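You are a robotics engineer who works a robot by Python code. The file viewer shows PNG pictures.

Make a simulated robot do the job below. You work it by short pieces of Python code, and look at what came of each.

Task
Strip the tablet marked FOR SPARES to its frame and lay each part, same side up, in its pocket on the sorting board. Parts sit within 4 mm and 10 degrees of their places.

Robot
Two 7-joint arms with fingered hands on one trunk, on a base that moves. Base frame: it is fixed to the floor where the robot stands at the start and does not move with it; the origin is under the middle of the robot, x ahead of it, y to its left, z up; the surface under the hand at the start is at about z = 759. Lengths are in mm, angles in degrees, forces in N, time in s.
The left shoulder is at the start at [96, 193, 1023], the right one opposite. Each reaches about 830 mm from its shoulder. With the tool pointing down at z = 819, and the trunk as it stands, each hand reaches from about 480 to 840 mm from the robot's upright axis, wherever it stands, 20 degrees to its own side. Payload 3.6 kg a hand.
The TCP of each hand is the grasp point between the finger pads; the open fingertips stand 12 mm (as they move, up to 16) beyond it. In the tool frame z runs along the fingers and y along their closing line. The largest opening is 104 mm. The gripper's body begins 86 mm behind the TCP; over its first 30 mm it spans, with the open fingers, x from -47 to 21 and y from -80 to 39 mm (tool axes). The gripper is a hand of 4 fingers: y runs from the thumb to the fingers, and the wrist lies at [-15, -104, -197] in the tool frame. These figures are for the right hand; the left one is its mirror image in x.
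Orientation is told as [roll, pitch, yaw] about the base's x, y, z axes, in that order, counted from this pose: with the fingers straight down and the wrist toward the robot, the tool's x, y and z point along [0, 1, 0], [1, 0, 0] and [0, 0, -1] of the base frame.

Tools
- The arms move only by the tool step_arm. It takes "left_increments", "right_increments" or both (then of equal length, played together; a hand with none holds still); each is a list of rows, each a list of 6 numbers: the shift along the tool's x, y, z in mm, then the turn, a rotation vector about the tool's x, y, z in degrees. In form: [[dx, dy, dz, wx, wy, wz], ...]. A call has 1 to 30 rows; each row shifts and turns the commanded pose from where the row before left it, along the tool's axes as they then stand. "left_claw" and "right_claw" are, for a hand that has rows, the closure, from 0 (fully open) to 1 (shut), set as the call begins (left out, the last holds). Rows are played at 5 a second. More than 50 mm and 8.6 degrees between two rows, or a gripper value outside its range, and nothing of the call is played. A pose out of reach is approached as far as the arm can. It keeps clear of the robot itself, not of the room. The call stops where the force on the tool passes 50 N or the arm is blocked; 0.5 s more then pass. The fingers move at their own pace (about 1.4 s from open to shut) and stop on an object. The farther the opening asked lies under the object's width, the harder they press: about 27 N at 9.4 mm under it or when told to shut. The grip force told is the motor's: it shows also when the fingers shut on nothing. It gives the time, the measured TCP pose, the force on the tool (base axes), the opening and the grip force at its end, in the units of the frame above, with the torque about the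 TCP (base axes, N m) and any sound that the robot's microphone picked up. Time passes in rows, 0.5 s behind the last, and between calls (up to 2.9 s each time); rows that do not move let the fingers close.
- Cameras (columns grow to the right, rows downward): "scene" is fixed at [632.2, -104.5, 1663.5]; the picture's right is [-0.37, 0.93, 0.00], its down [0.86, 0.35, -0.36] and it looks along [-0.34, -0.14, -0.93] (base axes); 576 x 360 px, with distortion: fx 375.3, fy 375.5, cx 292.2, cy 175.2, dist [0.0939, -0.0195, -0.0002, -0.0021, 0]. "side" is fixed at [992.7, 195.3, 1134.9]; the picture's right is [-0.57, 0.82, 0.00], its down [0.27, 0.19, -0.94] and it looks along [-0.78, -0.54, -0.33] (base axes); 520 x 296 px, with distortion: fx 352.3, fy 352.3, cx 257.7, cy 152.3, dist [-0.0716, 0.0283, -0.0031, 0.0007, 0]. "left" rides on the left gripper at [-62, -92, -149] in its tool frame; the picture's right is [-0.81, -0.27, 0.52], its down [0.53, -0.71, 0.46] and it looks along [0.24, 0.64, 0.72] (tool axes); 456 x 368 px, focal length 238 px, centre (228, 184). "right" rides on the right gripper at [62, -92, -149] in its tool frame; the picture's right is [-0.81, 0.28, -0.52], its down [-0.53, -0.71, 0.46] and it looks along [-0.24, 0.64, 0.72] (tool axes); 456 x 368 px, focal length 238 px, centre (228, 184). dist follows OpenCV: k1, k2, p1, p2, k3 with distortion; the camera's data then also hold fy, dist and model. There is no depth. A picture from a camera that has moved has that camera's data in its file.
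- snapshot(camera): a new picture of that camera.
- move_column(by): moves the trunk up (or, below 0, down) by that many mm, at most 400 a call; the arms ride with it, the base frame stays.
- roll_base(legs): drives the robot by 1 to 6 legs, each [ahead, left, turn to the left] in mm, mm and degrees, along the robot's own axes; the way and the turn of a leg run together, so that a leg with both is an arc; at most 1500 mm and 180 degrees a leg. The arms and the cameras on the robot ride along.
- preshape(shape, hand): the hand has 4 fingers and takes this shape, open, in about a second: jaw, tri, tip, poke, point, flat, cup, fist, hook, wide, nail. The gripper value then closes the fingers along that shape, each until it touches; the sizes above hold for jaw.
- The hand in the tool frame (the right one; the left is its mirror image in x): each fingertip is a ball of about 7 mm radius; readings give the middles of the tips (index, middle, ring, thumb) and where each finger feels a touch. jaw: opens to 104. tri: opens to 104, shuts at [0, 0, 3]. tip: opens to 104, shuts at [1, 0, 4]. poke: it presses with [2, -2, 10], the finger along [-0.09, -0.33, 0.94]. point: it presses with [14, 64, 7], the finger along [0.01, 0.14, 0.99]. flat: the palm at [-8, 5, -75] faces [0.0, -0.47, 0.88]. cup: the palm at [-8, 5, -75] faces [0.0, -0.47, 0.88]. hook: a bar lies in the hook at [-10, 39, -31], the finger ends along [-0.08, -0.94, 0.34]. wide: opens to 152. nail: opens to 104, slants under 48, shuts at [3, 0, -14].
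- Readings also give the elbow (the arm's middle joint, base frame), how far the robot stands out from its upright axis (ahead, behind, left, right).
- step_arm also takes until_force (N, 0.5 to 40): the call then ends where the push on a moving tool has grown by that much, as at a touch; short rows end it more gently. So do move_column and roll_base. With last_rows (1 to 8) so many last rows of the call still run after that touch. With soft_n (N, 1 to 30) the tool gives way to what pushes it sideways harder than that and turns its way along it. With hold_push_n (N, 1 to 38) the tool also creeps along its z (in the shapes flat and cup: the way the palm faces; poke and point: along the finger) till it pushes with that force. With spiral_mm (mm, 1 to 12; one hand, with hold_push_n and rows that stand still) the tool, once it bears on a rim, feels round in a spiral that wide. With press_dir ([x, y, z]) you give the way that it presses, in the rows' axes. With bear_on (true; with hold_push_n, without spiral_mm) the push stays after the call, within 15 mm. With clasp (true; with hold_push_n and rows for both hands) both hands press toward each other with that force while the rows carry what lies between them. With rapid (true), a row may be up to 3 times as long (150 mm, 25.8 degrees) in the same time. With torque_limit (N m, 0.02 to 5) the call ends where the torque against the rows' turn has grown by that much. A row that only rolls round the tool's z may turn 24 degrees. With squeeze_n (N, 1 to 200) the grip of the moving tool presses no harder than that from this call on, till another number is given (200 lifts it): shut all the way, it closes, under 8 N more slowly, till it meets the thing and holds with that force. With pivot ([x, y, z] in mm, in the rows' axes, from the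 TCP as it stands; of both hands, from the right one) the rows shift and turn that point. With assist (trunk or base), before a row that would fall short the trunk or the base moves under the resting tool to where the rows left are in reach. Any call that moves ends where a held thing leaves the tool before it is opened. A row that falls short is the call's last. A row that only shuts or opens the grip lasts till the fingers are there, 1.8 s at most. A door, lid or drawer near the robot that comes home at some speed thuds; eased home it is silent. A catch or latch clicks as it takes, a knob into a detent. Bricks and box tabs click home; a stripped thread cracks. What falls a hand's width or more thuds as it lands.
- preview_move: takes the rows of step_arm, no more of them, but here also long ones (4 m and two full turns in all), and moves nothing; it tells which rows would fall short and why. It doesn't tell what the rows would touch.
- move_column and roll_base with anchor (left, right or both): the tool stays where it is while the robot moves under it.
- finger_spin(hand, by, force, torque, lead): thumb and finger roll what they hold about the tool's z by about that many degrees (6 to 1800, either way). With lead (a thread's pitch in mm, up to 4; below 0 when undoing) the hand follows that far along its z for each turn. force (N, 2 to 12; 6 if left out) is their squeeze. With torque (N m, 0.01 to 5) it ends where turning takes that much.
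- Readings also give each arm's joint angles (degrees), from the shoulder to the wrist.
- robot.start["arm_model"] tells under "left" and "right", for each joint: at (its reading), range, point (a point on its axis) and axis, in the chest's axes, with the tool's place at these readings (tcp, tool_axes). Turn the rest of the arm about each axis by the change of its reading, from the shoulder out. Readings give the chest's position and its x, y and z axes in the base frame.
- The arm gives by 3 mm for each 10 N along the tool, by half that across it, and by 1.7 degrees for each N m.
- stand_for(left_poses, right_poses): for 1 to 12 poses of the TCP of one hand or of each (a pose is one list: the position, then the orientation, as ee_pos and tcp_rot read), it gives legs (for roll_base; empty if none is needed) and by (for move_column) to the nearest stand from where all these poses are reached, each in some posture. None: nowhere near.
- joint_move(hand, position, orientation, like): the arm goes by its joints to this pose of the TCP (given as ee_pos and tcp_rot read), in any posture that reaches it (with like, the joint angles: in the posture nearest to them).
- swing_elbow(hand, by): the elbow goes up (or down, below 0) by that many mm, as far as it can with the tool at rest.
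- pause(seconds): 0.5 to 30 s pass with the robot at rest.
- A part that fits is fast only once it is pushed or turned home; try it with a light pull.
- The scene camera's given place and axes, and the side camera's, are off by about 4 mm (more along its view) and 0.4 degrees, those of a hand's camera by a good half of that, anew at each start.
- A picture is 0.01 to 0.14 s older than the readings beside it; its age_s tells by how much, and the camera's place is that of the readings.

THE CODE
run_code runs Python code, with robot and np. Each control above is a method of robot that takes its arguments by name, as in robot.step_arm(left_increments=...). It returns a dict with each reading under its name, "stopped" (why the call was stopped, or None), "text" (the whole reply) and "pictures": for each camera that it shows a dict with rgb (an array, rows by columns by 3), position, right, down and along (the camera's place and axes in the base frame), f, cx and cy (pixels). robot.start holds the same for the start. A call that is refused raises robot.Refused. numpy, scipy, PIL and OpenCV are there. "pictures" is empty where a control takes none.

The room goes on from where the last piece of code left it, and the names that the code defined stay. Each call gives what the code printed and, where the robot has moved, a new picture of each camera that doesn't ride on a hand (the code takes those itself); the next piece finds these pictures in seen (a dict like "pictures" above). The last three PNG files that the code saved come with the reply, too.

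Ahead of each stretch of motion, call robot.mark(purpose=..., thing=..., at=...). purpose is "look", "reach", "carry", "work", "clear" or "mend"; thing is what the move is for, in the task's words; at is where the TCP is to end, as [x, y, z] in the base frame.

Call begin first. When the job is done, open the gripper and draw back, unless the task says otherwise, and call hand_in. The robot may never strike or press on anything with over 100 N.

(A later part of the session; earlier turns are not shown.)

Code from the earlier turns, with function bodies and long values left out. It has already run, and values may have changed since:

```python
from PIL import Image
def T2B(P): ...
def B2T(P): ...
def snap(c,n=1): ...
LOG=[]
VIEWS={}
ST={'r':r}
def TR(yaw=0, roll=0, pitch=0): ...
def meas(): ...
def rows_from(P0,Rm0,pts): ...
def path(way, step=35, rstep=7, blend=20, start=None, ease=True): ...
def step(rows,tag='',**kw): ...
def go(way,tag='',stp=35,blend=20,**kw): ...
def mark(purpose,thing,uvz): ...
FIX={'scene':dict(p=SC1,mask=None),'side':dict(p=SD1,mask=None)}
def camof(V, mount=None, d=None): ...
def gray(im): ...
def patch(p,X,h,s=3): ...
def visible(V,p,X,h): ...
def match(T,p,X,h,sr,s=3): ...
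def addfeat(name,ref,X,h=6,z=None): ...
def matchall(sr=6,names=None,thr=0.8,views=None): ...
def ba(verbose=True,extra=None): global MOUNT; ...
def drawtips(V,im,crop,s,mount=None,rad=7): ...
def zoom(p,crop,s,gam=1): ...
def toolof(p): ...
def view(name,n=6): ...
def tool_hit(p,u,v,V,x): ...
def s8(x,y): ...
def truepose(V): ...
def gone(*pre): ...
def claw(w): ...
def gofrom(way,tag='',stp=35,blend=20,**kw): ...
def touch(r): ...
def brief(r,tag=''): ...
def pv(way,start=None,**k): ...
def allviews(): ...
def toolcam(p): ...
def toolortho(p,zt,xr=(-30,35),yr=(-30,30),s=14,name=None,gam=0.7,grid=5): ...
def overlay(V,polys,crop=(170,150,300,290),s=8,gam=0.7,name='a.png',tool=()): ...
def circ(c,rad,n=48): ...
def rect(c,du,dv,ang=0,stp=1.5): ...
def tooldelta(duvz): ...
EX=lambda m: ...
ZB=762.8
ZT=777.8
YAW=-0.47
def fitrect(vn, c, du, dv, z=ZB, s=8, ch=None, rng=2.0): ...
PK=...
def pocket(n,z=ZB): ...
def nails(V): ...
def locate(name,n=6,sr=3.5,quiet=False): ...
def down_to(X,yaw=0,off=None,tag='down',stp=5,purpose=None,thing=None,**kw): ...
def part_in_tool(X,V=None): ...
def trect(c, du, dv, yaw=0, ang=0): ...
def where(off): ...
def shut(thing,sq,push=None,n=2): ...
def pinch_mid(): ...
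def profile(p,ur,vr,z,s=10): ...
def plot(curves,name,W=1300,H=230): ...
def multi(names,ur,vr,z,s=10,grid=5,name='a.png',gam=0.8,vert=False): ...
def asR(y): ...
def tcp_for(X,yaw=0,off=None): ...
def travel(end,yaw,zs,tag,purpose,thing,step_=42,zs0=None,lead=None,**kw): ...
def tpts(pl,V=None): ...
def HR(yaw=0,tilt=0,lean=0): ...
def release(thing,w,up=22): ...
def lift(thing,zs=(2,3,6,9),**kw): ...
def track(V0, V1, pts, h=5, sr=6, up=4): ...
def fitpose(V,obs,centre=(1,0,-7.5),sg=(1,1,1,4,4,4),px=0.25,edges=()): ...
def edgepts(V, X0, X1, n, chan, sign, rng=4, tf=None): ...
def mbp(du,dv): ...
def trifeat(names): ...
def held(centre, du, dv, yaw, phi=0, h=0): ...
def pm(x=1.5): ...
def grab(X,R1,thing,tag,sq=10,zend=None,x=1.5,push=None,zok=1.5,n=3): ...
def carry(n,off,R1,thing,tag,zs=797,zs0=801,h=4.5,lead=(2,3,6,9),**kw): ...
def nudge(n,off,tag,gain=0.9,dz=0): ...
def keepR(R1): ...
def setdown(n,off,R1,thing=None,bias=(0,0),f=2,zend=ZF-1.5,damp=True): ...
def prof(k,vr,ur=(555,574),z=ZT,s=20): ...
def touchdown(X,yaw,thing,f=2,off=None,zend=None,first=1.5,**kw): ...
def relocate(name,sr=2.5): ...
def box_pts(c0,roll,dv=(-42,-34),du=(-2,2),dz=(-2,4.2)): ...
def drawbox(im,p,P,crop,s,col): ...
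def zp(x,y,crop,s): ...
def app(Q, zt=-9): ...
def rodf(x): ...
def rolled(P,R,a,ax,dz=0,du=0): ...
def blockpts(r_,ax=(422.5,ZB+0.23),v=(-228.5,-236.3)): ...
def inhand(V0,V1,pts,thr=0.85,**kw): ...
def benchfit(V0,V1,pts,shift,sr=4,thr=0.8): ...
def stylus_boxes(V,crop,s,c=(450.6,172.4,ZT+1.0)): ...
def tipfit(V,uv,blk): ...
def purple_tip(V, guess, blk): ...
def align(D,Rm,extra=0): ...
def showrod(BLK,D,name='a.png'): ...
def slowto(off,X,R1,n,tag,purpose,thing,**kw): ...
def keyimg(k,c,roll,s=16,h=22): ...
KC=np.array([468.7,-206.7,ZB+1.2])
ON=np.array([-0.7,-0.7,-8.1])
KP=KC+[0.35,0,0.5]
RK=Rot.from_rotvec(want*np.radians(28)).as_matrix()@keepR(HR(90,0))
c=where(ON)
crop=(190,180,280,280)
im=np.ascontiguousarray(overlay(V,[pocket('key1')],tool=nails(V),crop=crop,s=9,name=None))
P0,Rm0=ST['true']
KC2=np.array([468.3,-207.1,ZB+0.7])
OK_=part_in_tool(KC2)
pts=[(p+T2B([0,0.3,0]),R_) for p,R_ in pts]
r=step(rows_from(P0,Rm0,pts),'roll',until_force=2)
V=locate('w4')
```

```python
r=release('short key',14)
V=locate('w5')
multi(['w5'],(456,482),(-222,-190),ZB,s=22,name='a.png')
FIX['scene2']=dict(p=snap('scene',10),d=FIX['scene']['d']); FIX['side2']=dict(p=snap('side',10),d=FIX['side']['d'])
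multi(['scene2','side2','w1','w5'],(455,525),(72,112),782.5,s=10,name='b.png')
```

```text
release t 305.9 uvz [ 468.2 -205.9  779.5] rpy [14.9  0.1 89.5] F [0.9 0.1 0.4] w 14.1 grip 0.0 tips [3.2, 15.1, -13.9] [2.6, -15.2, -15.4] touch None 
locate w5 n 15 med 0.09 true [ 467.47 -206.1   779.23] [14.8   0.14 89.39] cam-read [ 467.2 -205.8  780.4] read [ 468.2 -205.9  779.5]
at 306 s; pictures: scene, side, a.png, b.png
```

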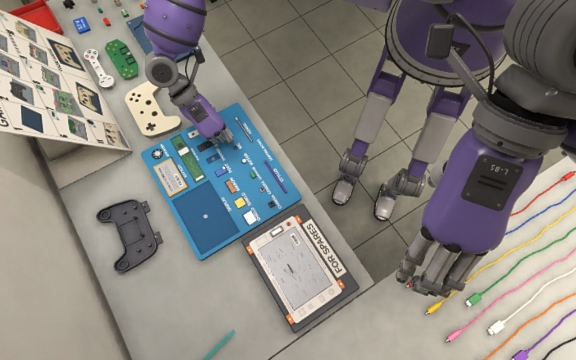

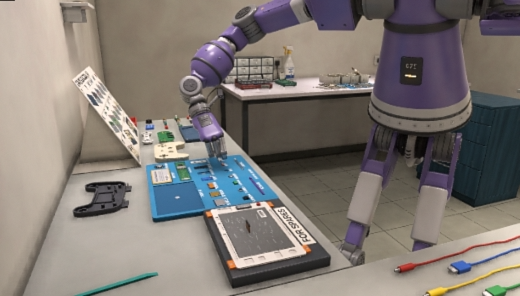

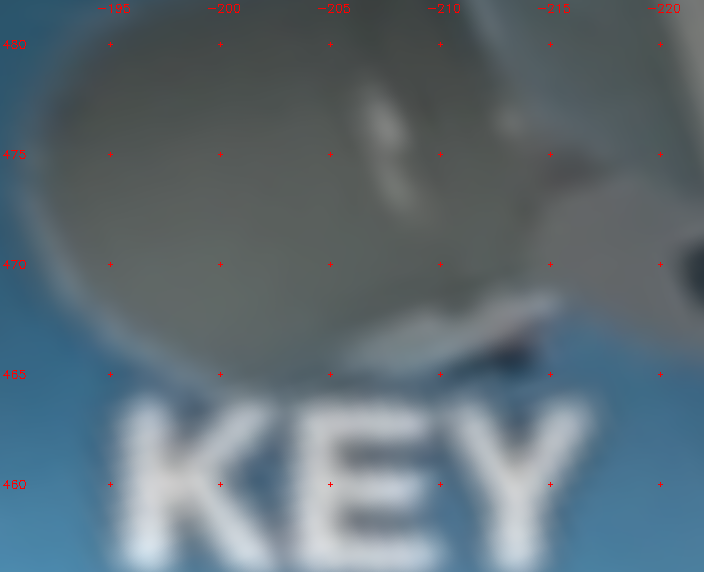

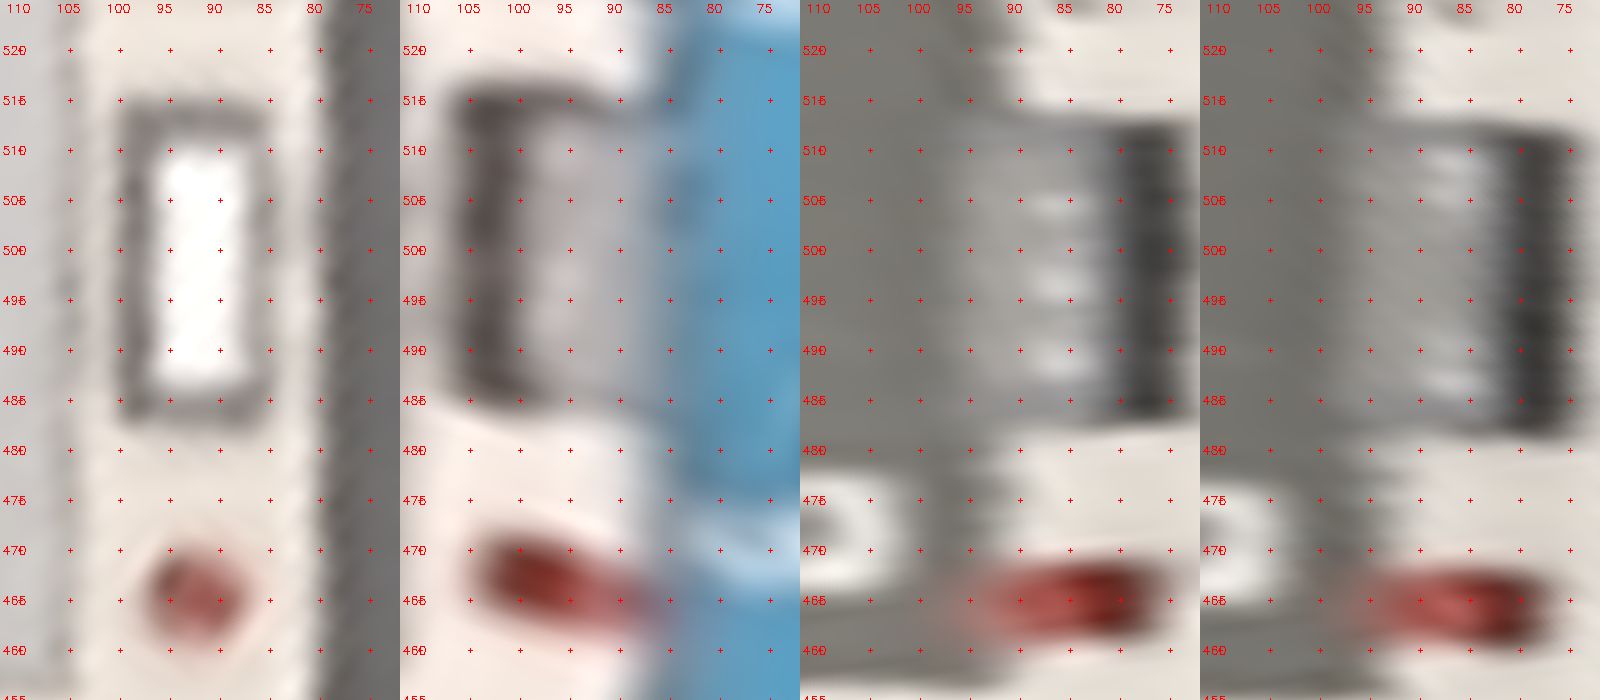

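```python
SP=np.array([498.5,91.5,ZT]); RG=HR(90,0); O=np.array([0.0,-0.7,-7.0])
r=travel(tcp_for(SP+[0,0,11],RG,O),RG,795,'to speaker','reach','box speaker',zs0=790,right_claw=claw(16.5))
V=locate('x1'); print(where(O))
overlay(V,[rect(SP+[0,0,4.7],32,14,YAW)],tool=nails(V),crop=(170,160,300,290),s=7,name='a.png');
FIX['tmp']=dict(p=snap('scene',8),d=FIX['scene']['d']); multi(['tmp'],(400,480),(-275,-140),ZB,s=8,name='c.png'); FIX.pop('tmp');
```

```text
to speaker t 308.3 uvz [496.6  93.  784.6] rpy [ 0.2  0.  89.4] F [-0.1  0.9  0.5] w 15.6 grip 0.0 tips [2.8, 15.0, -14.2] [2.6, -15.2, -15.4] touch None 
locate x1 n 18 med 0.13 true [497.29  93.43 784.24] [ 1.800e-01 -3.000e-02  8.921e+01] cam-read [497.7  94.  784.2] read [496.6  93.  784.6]
[497.3   92.72 791.24]
at 308 s; pictures: scene, side, a.png, c.png
```

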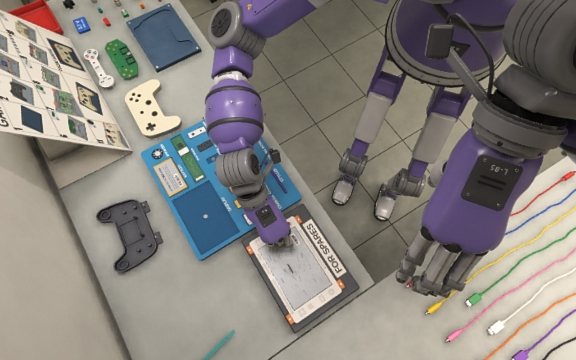

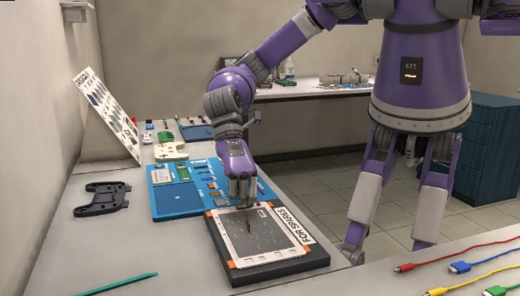

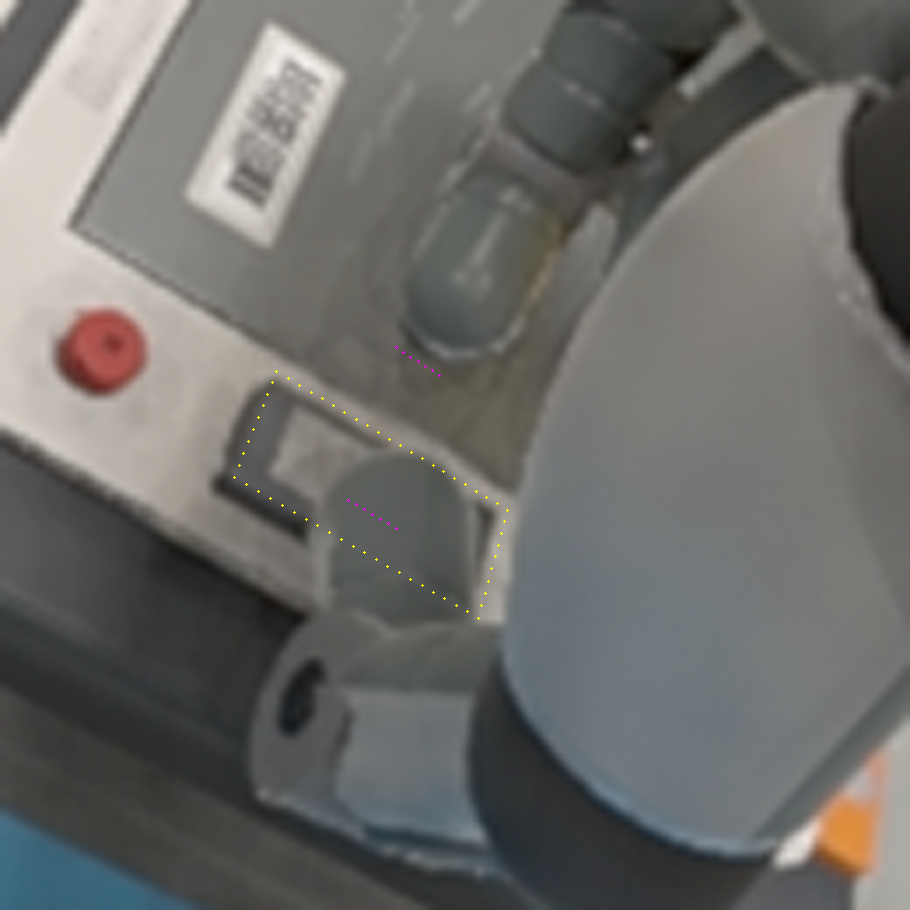

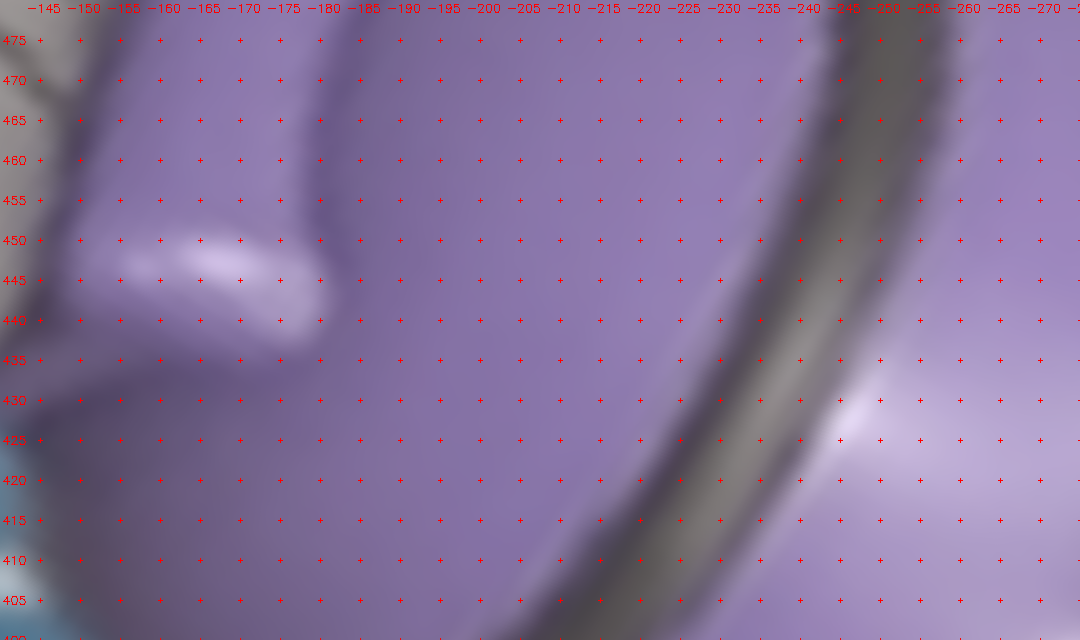

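```python
multi(['x1'],(476,520),(78,104),782.5,s=16,name='b.png')
SP=np.array([498.2,91.3,ZT])
r=touchdown(SP,RG,'box speaker',off=O,zend=778.0,first=1.5)
V=locate('x2'); V['skip']=True; c=where(O); print(c,[where(t) for t in (touch(r) or []) if t])
if np.abs(c[:2]-SP[:2]).max()<1.6 and 777<c[2]<779.6:
    r=shut('box speaker',12,n=3)
    V=locate('x3'); V['skip']=True; print(where(O),[where(t) for t in (touch(r) or []) if t])
overlay(V,[rect(SP+[0,0,4.7],32,14,YAW)],tool=nails(V),crop=(170,160,300,290),s=7,name='a.png');
```

```text
touch t 310.8 uvz [499.1  92.3 770.6] rpy [ 0.1 -0.2 89.4] F [-0.7 -0.6  1.8] w 15.6 grip 0.1 tips [2.8, 15.0, -14.2] [3.6, -15.7, -15.4] touch [[6.0, 14.2, -7.1], None, None, None] STOP stopped in row 8 (right hand): the force on the tool changed by as much as was asked; the commanded pose now l
locate x2 n 17 med 0.09 true [498.46  91.19 770.12] [ 0.22 -0.18 89.22] cam-read [498.7  91.9 770.4] read [499.1  92.3 770.6]
[498.48  90.47 777.12] [array([492.68, 105.45, 777.29])]
shut t 312.3 uvz [499.4  92.7 771. ] rpy [ 0.1 -0.2 89.3] F [-0.5  0.9  3.5] w 9.2 grip 10.8 tips [3.6, 12.2, -13.2] [2.6, -13.1, -15.8] touch [[1.5, 8.1, -7.8], None, None, [0.4, -8.2, -7.9]] 
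    {'left_mean force': [0.07, -0.02, 0.19], 'right_mean force': [0.35, 0.65, 2.35]}
locate x3 n 17 med 0.13 true [498.76  91.59 770.49] [ 0.2  -0.2  89.16] cam-read [499.   92.2 770.9] read [499.4  92.7 771. ]
[498.78  90.87 777.49] [array([497.41,  99.69, 778.32]), array([498.27,  83.37, 778.36])]
at 312 s; pictures: scene, side, b.png, a.png
```

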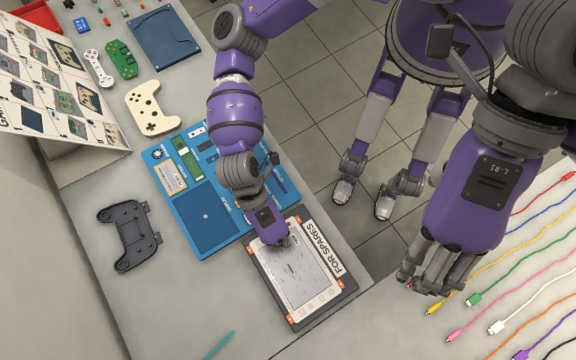

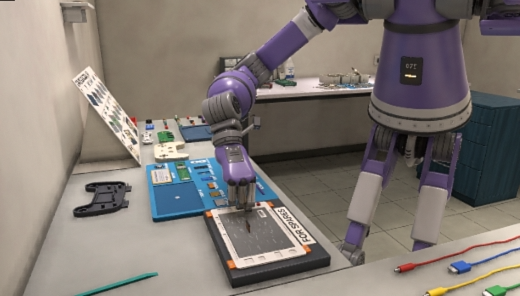

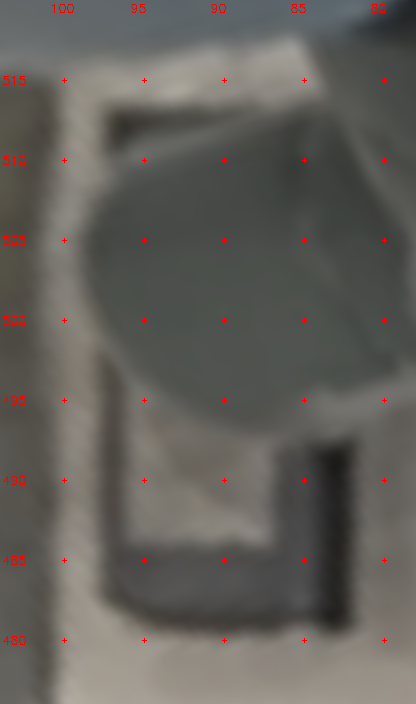

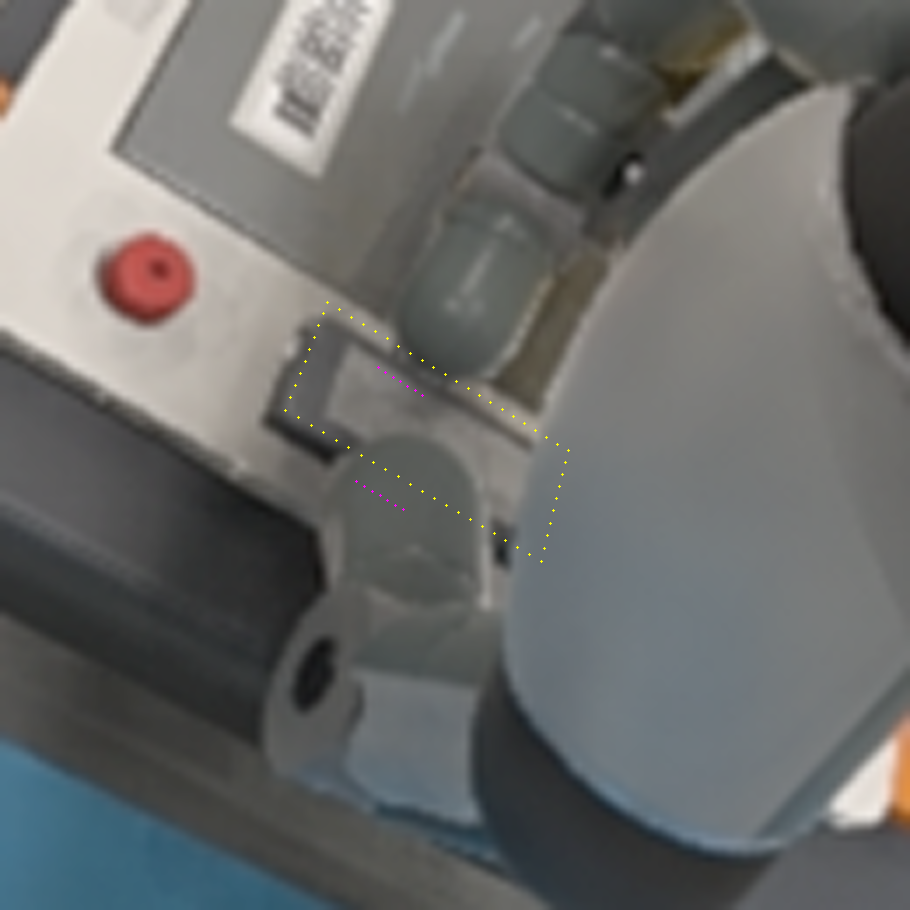

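```python
SP=np.array([497.9,91.2,ZT]); OFF=part_in_tool(SP+[0,0,-0.9]); print(OFF)
TOP=np.array([part_in_tool(x) for x in rect(SP+[0,0,3.6],32,14,YAW)])
r,V=carry('spk',OFF,RG,'box speaker','x4',zs=790,zs0=793,lead=(1.5,2.5,5,8))
overlay(V,[pocket('spk')],tool=[TOP],crop=(170,160,300,290),s=7,name='a.png');
ims=[toolortho(VIEWS[k]['p'],-10.9,(-16,24),(-14,12),s=20) for k in ('x3','x4')]
Image.fromarray(np.hstack(ims)).save('b.png')
multi(['x4'],(455,482),(-275,-190),ZB,s=20,name='c.png')
```

```text
[ 0.88000333 -0.38228956 -6.41030381]
carry t 315.4 uvz [ 532.3 -164.7  761.6] rpy [ 0.1 -0.2 89.7] F [-0.4 -0.4  0.4] w 8.5 grip 11.7 tips [2.4, 10.9, -13.3] [2.6, -13.1, -15.8] touch [[-1.3, 5.8, -8.1], None, None, [-1.5, -8.2, -7.9]] 
locate x4 n 29 med 0.1 true [ 533.43 -165.7   761.67] [-3.000e-02 -2.200e-01  8.966e+01] cam-read [ 532.8 -163.9  761.5] read [ 532.3 -164.7  761.6]
[ 532.54 -166.11  768.07] (532.9, -164.9, 34.6, 16.5)
at 315 s; pictures: scene, side, a.png, b.png, c.png
```

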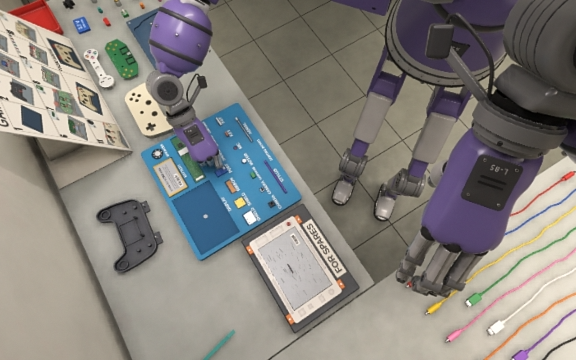

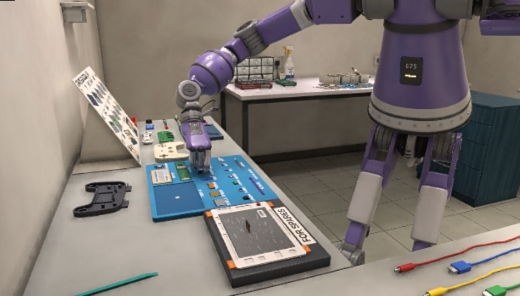

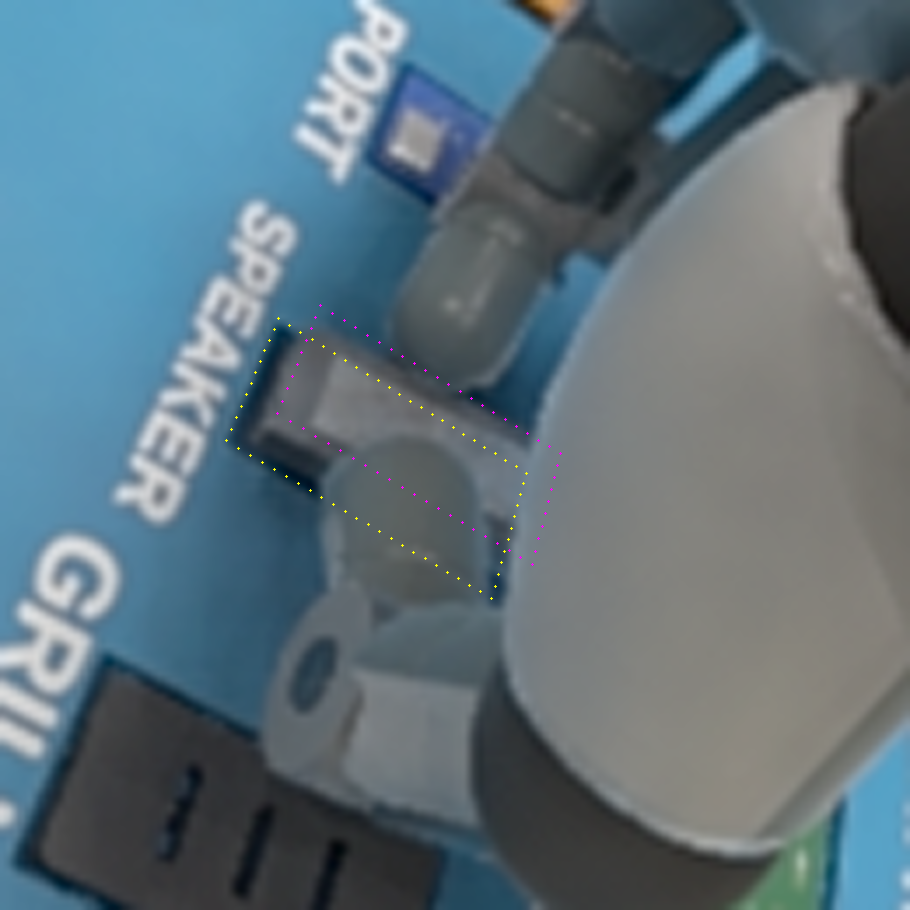

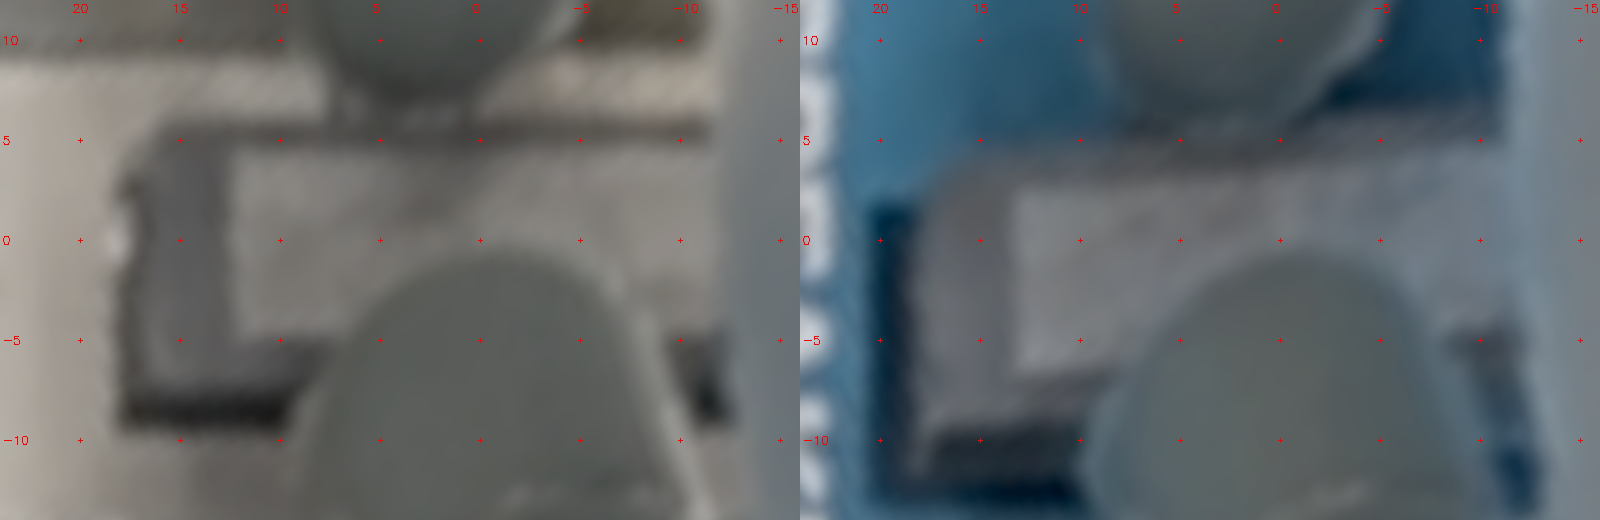

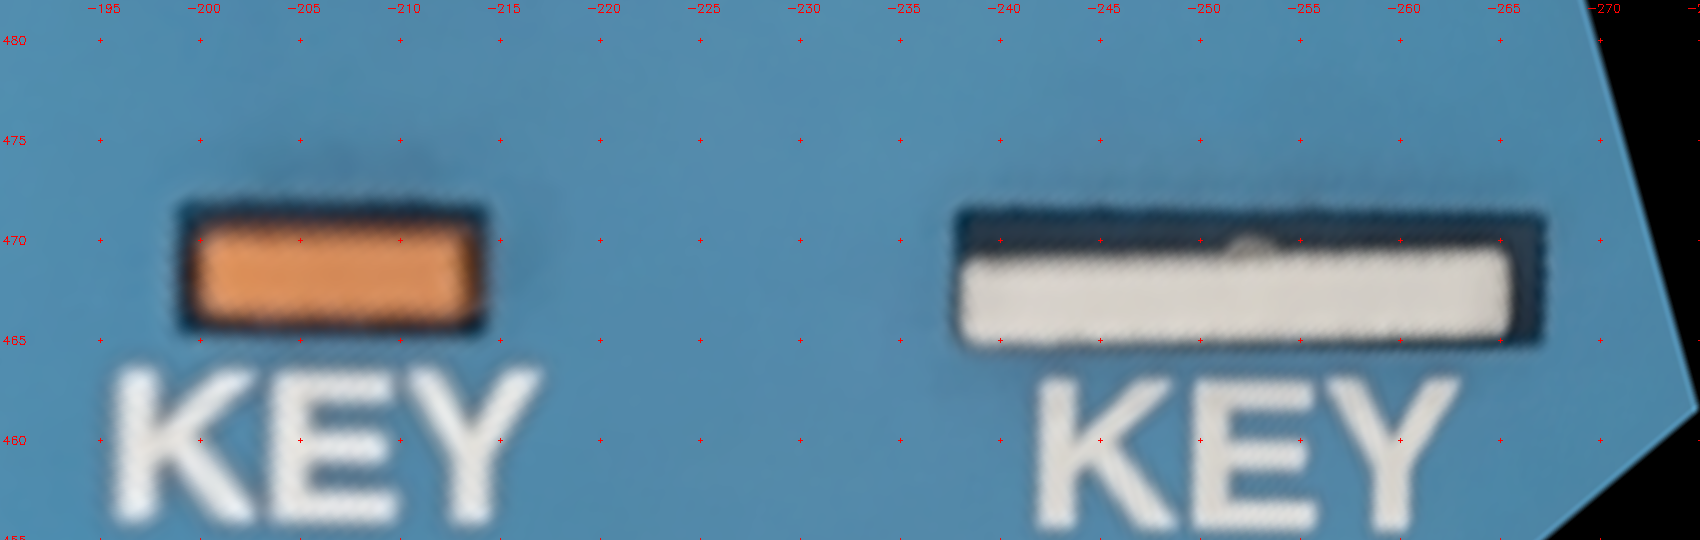

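```python
OFF=np.array([0.8,-1.0,-6.1])
r=setdown('spk',OFF,RG,'box speaker')
V=locate('x5'); V['skip']=True; print(where(OFF),PK['spk'])
multi(['x5'],(508,553),(-182,-148),ZB+2,s=18,name='a.png')
```

```text
set t 317.1 uvz [ 534.1 -162.1  756.3] rpy [ 0.1 -0.1 89.6] F [-1.2  0.1  0.4] w 8.4 grip 12.0 tips [2.4, 10.9, -13.3] [2.6, -13.1, -15.8] touch [[-0.4, 5.2, -8.3], None, None, [-0.9, -8.3, -7.4]] STOP stopped in row 6 (right hand): the force on the tool changed by as much as was asked; the commanded pose now l
locate x5 n 28 med 0.09 true [ 534.35 -163.17  756.44] [-1.000e-02 -9.000e-02  8.966e+01] cam-read [ 534.3 -163.8  756.8] read [ 534.1 -162.1  756.3]
[ 533.55 -164.18  762.53] (532.9, -164.9, 34.6, 16.5)
at 317 s; pictures: scene, side, a.png
```

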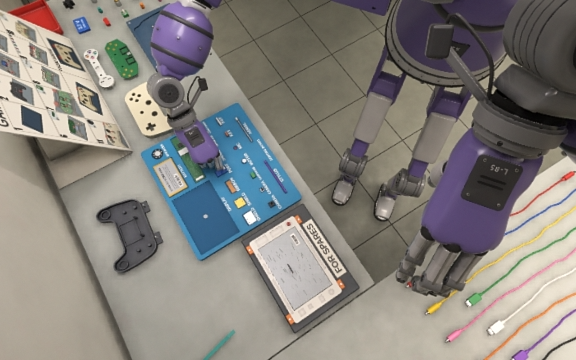

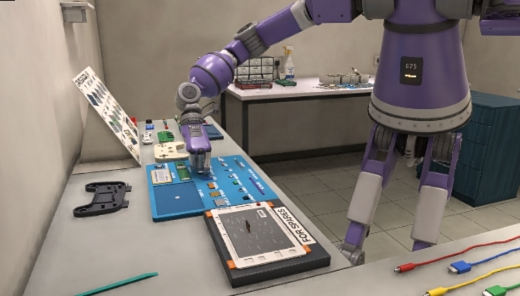

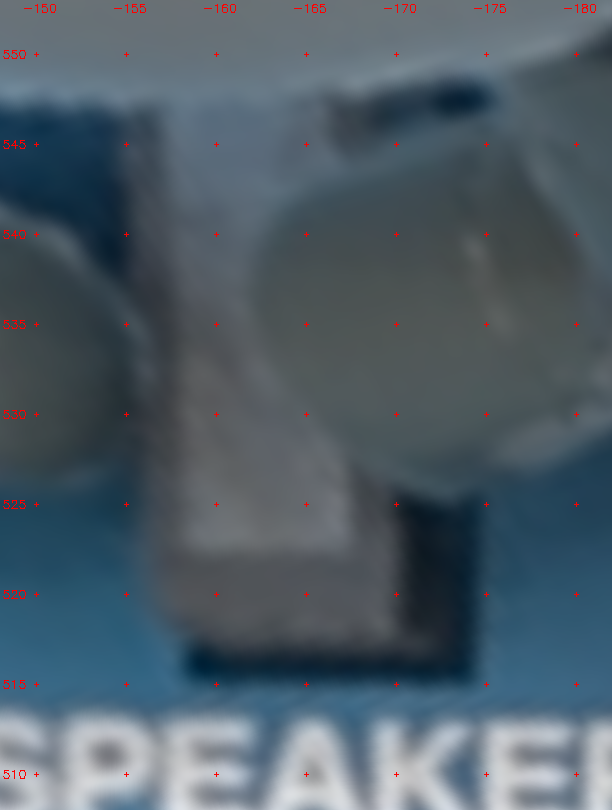

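```python
r=step([tooldelta((-0.5,-0.7,0.2))]+[tooldelta((0,0,-0.6))]*3,'nudge',until_force=2)
V=locate('x6'); V['skip']=True; print(where(OFF),PK['spk'])
multi(['x5','x6'],(508,553),(-182,-148),ZB+2,s=18,name='a.png')
```

```text
nudge t 318.5 uvz [ 534.5 -163.1  757. ] rpy [ 0.1 -0.1 89.6] F [0.3 0.2 1.1] w 8.4 grip 12.4 tips [2.4, 10.9, -13.3] [2.6, -13.1, -15.8] touch [[-0.5, 5.7, -8.4], None, None, [-1.0, -7.9, -8.1]] STOP stopped in row 4 (right hand): the force on the tool changed by as much as was asked; the commanded pose now l
locate x6 n 27 med 0.09 true [ 534.47 -164.26  756.44] [ 0.000e+00 -8.000e-02  8.967e+01] cam-read [ 534.9 -164.6  756.7] read [ 534.5 -163.1  757. ]
[ 533.67 -165.27  762.54] (532.9, -164.9, 34.6, 16.5)
at 318 s; pictures: scene, side, a.png
```

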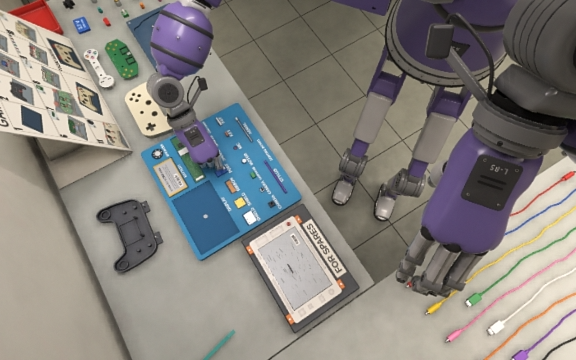

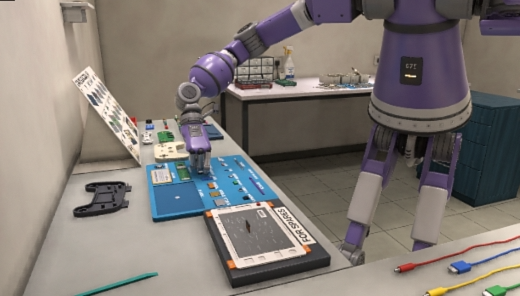

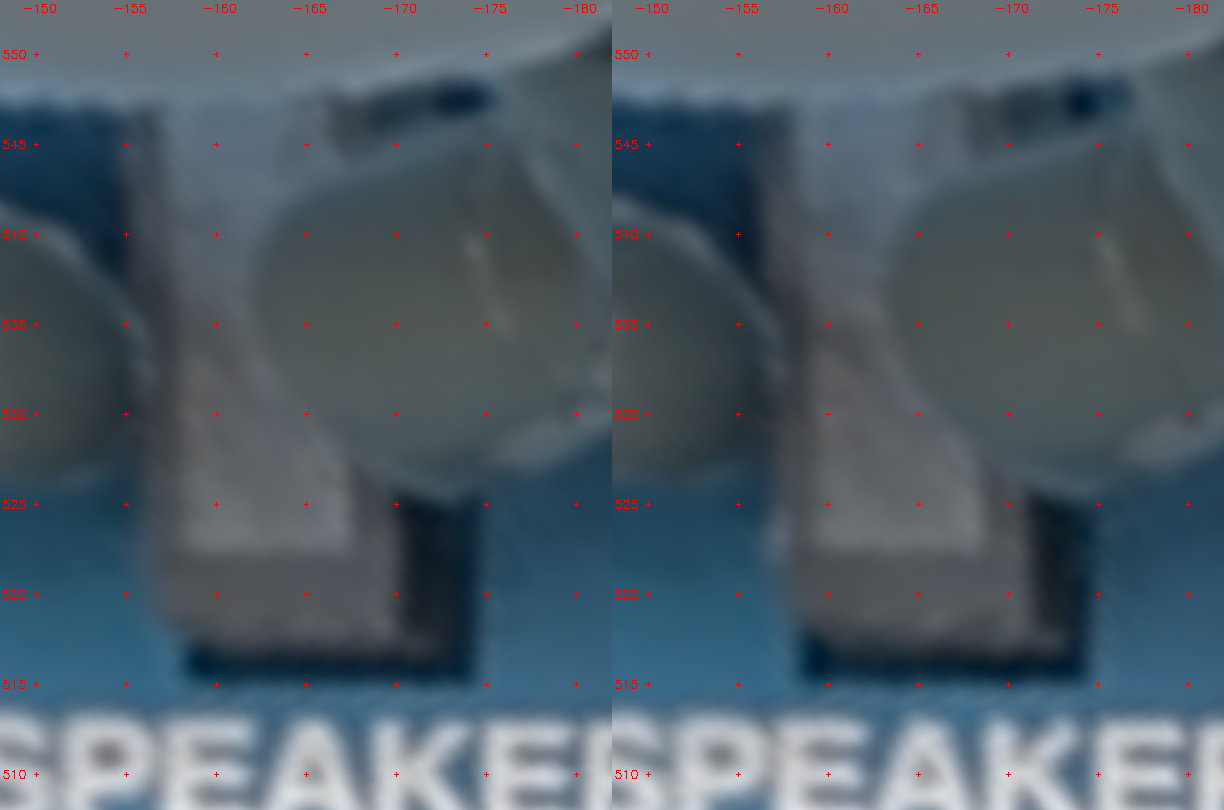

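```python
gone('d_spk')
r=release('box speaker',15)
V=locate('y1')
overlay(V,[rect(PK['spk'][:2]+(ZB,),34.6,16.5,YAW)],crop=(130,110,340,330),s=5,name='a.png')
multi(['y1'],(505,560),(-190,-140),ZB,s=12,name='b.png')
```

```text
release t 320.1 uvz [ 533.9 -165.3  780.7] rpy [ 0.  -0.1 89.6] F [-0.2 -0.4 -0.2] w 14.4 grip 0.1 tips [2.2, 14.0, -12.5] [3.2, -15.7, -15.3] touch None 
locate y1 n 30 med 0.07 true [ 534.45 -164.83  779.81] [-1.400e-01 -4.000e-02  8.964e+01] cam-read [ 533.8 -165.2  779.1] read [ 533.9 -165.3  780.7]
at 320 s; pictures: scene, side, a.png, b.png
```

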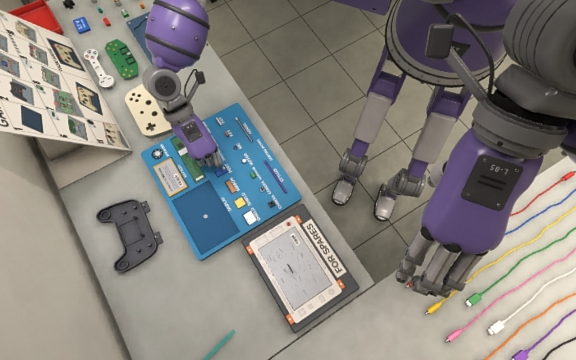

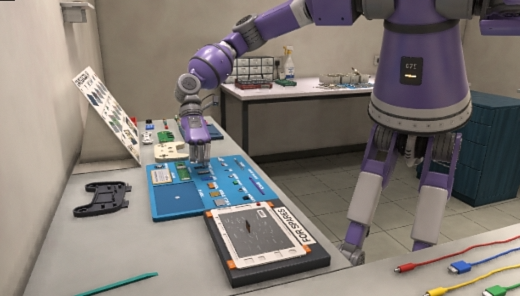

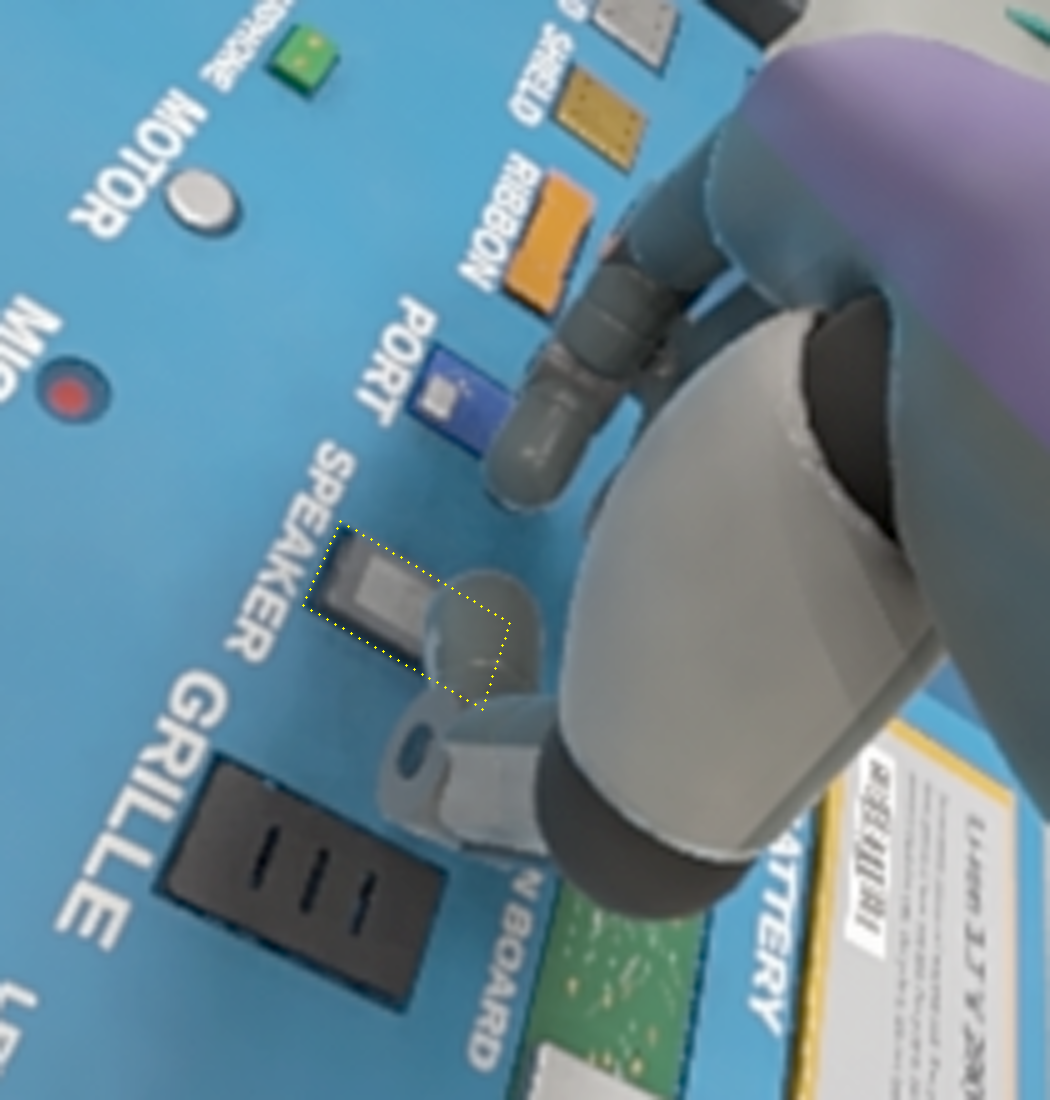

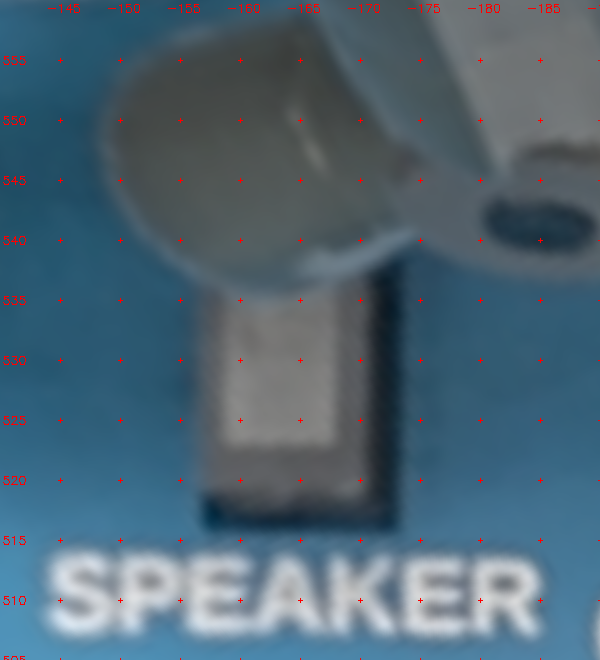

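```python
for i,(t,rows,kw,r) in enumerate(LOG):
    if t in('shut','touch'): print(i,t,kw,np.round(B2T(np.array(r['right_ee_pos'])),1) if 'right_ee_pos' in r else list(r.keys()), r.get('right_width'))
```

```text
4 touch {'until_force': 2.5} [484.1 232.8 769.7] 34.8
5 shut {'right_claw': 1, 'squeeze_n': 5, 'hold_push_n': 3} [484.2 232.5 769.8] 21.3
13 shut {'right_claw': 1, 'squeeze_n': 5} [544.7 102.  775.2] 4.9
17 shut {'right_claw': 1, 'squeeze_n': 12} [543.1 105.3 772.9] 7.1
24 shut {'right_claw': 1, 'squeeze_n': 12} [540.7 220.7 773.3] 16.4
29 touch {'until_force': 2} [563.5 217.7 772.6] 6.0
30 shut {'right_claw': 1, 'squeeze_n': 8, 'hold_push_n': 3} [562.4 217.9 771.6] 0.0
33 touch {'until_force': 2} [543.4 189.7 776.6] 22.0
35 touch {'until_force': 2} [542.1 194.3 780.5] 23.2
36 touch {'until_force': 2} [541.  195.9 776.2] 23.2
38 shut {'right_claw': 1, 'squeeze_n': 12} [540.2 194.9 773.1] 16.4
44 touch {'until_force': 2} [539.4 159.7 773.8] 17.3
45 shut {'right_claw': 1, 'squeeze_n': 14} [539.5 160.1 773.9] 10.6
51 touch {'until_force': 2} [535.8 272.  776.3] 17.4
52 shut {'right_claw': 1, 'squeeze_n': 12} [534.9 271.6 777.5] 9.2
57 touch {'until_force': 2} [549.2 273.1 769.4] 15.4
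58 shut {'right_claw': 1, 'squeeze_n': 10} [549.  274.4 770.3] 7.5
64 touch {'until_force': 2} [524.2 272.8 771.5] 11.8
65 shut {'right_claw': 1, 'squeeze_n': 9} [524.3 273.1 771.7] 4.3
70 touch {'until_force': 2} [470.4 272.8 770. ] 14.4
71 shut {'right_claw': 1, 'squeeze_n': 10} [470.7 273.3 770.5] 6.2
76 touch {'until_force': 2} [540.7  92.6 770.5] 17.9
77 shut {'right_claw': 1, 'squeeze_n': 12} [540.8  92.7 770.9] 10.4
83 touch {'until_force': 2} [494.  272.5 769.5] 10.4
84 shut {'right_claw': 1, 'squeeze_n': 10} [494.1 272.3 769.4] 5.0
89 touch {'until_force': 2} [565.  219.4 770.5] 5.6
90 touch {'until_force': 2.5, 'right_claw': 0.9826923076923076} [564.3 220.6 771.7] 0.0
92 touch {'until_force': 3} [563.5 219.1 768.6] 4.6
94 touch {'until_force': 3, 'right_claw': 0.9663461538461539} [563.5 220.5 770.8] 4.4
96 shut {'right_claw': 1, 'squeeze_n': 9, 'hold_push_n': 4} [563.9 220.4 770.3] 0.6
103 touch {'until_force': 2} [562.9 150.3 771.3] 5.7
105 shut {'right_claw': 1, 'squeeze_n': 9} [563.3 151.2 771. ] 0.1
110 touch {'until_force': 1.5} [ 419.4 -232.5  757.6] 10.1
112 shut {'right_claw': 1, 'squeeze_n': 8} [ 418.7 -232.3  756.1] 4.6
118 touch {'until_force': 2} [564.1 118.9 771. ] 6.5
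119 shut {'right_claw': 1, 'squeeze_n': 9} [564.  118.9 771.1] 0.4
125 touch {'until_force': 1.5} [486.4 160.1 774.2] 50.5
126 touch {'until_force': 2.5, 'right_claw': 0.5538461538461539} [483.8 160.1 773.8] 43.9
127 shut {'right_claw': 1, 'squeeze_n': 18} [484.3 159.5 773.8] 43.2
132 touch {'until_force': 2} [449.9 125.9 771.7] 8.8
133 shut {'right_claw': 1, 'squeeze_n': 10} [450.1 125.6 772. ] 3.2
140 touch {'until_force': 2} [499.3  92.  777.9] 20.0
142 shut {'right_claw': 1, 'squeeze_n': 12} [499.8  93.7 776.4] 12.5
147 touch {'until_force': 1.5} [ 464.1 -205.7  757.4] 15.0
148 shut {'right_claw': 1, 'squeeze_n': 7} [ 464.1 -205.8  757.6] 6.8
152 touch {'until_force': 2} [499.1  92.3 770.6] 15.6
153 shut {'right_claw': 1, 'squeeze_n': 12} [499.4  92.7 771. ] 9.2
at 320 s; pictures: none, as the robot has not moved
```

```python
RG=HR(90,0)
MIC=np.array([464.7,91.7])
off=pm(2.3)
r=travel(tcp_for((*MIC,ZT+10),RG,off),RG,797,'reach','reach','mic',zs0=795,right_claw=claw(11))
V=locate('y2')
print(where(pm(2.3)))
overlay(V,[circ((*MIC,781.6),4.25),circ((*MIC,ZT),4.25)],tool=nails(V),crop=(170,150,300,290),s=7,name='a.png')
multi(['y2'],(450,480),(76,106),781.6,s=16,name='b.png')
FIX['tmp']=dict(p=snap('scene',8),d=FIX['scene']['d']); multi(['tmp'],(495,570),(-230,-100),ZB,s=7,grid=10,name='c.png'); FIX.pop('tmp');
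```

```text
reach t 322.3 uvz [466.4  92.  781.1] rpy [ 0.1 -0.1 89.6] F [ 0.6  0.2 -0.5] w 9.9 grip 0.0 tips [3.0, 12.1, -14.7] [3.0, -13.9, -14.6] touch None 
locate y2 n 17 med 0.11 true [467.09  92.04 780.2 ] [ 1.400e-01 -7.000e-02  8.966e+01] cam-read [465.7  91.4 779.8] read [466.4  92.  781.1]
[464.8   91.14 787.2 ]
at 322 s; pictures: scene, side, a.png, b.png, c.png
```

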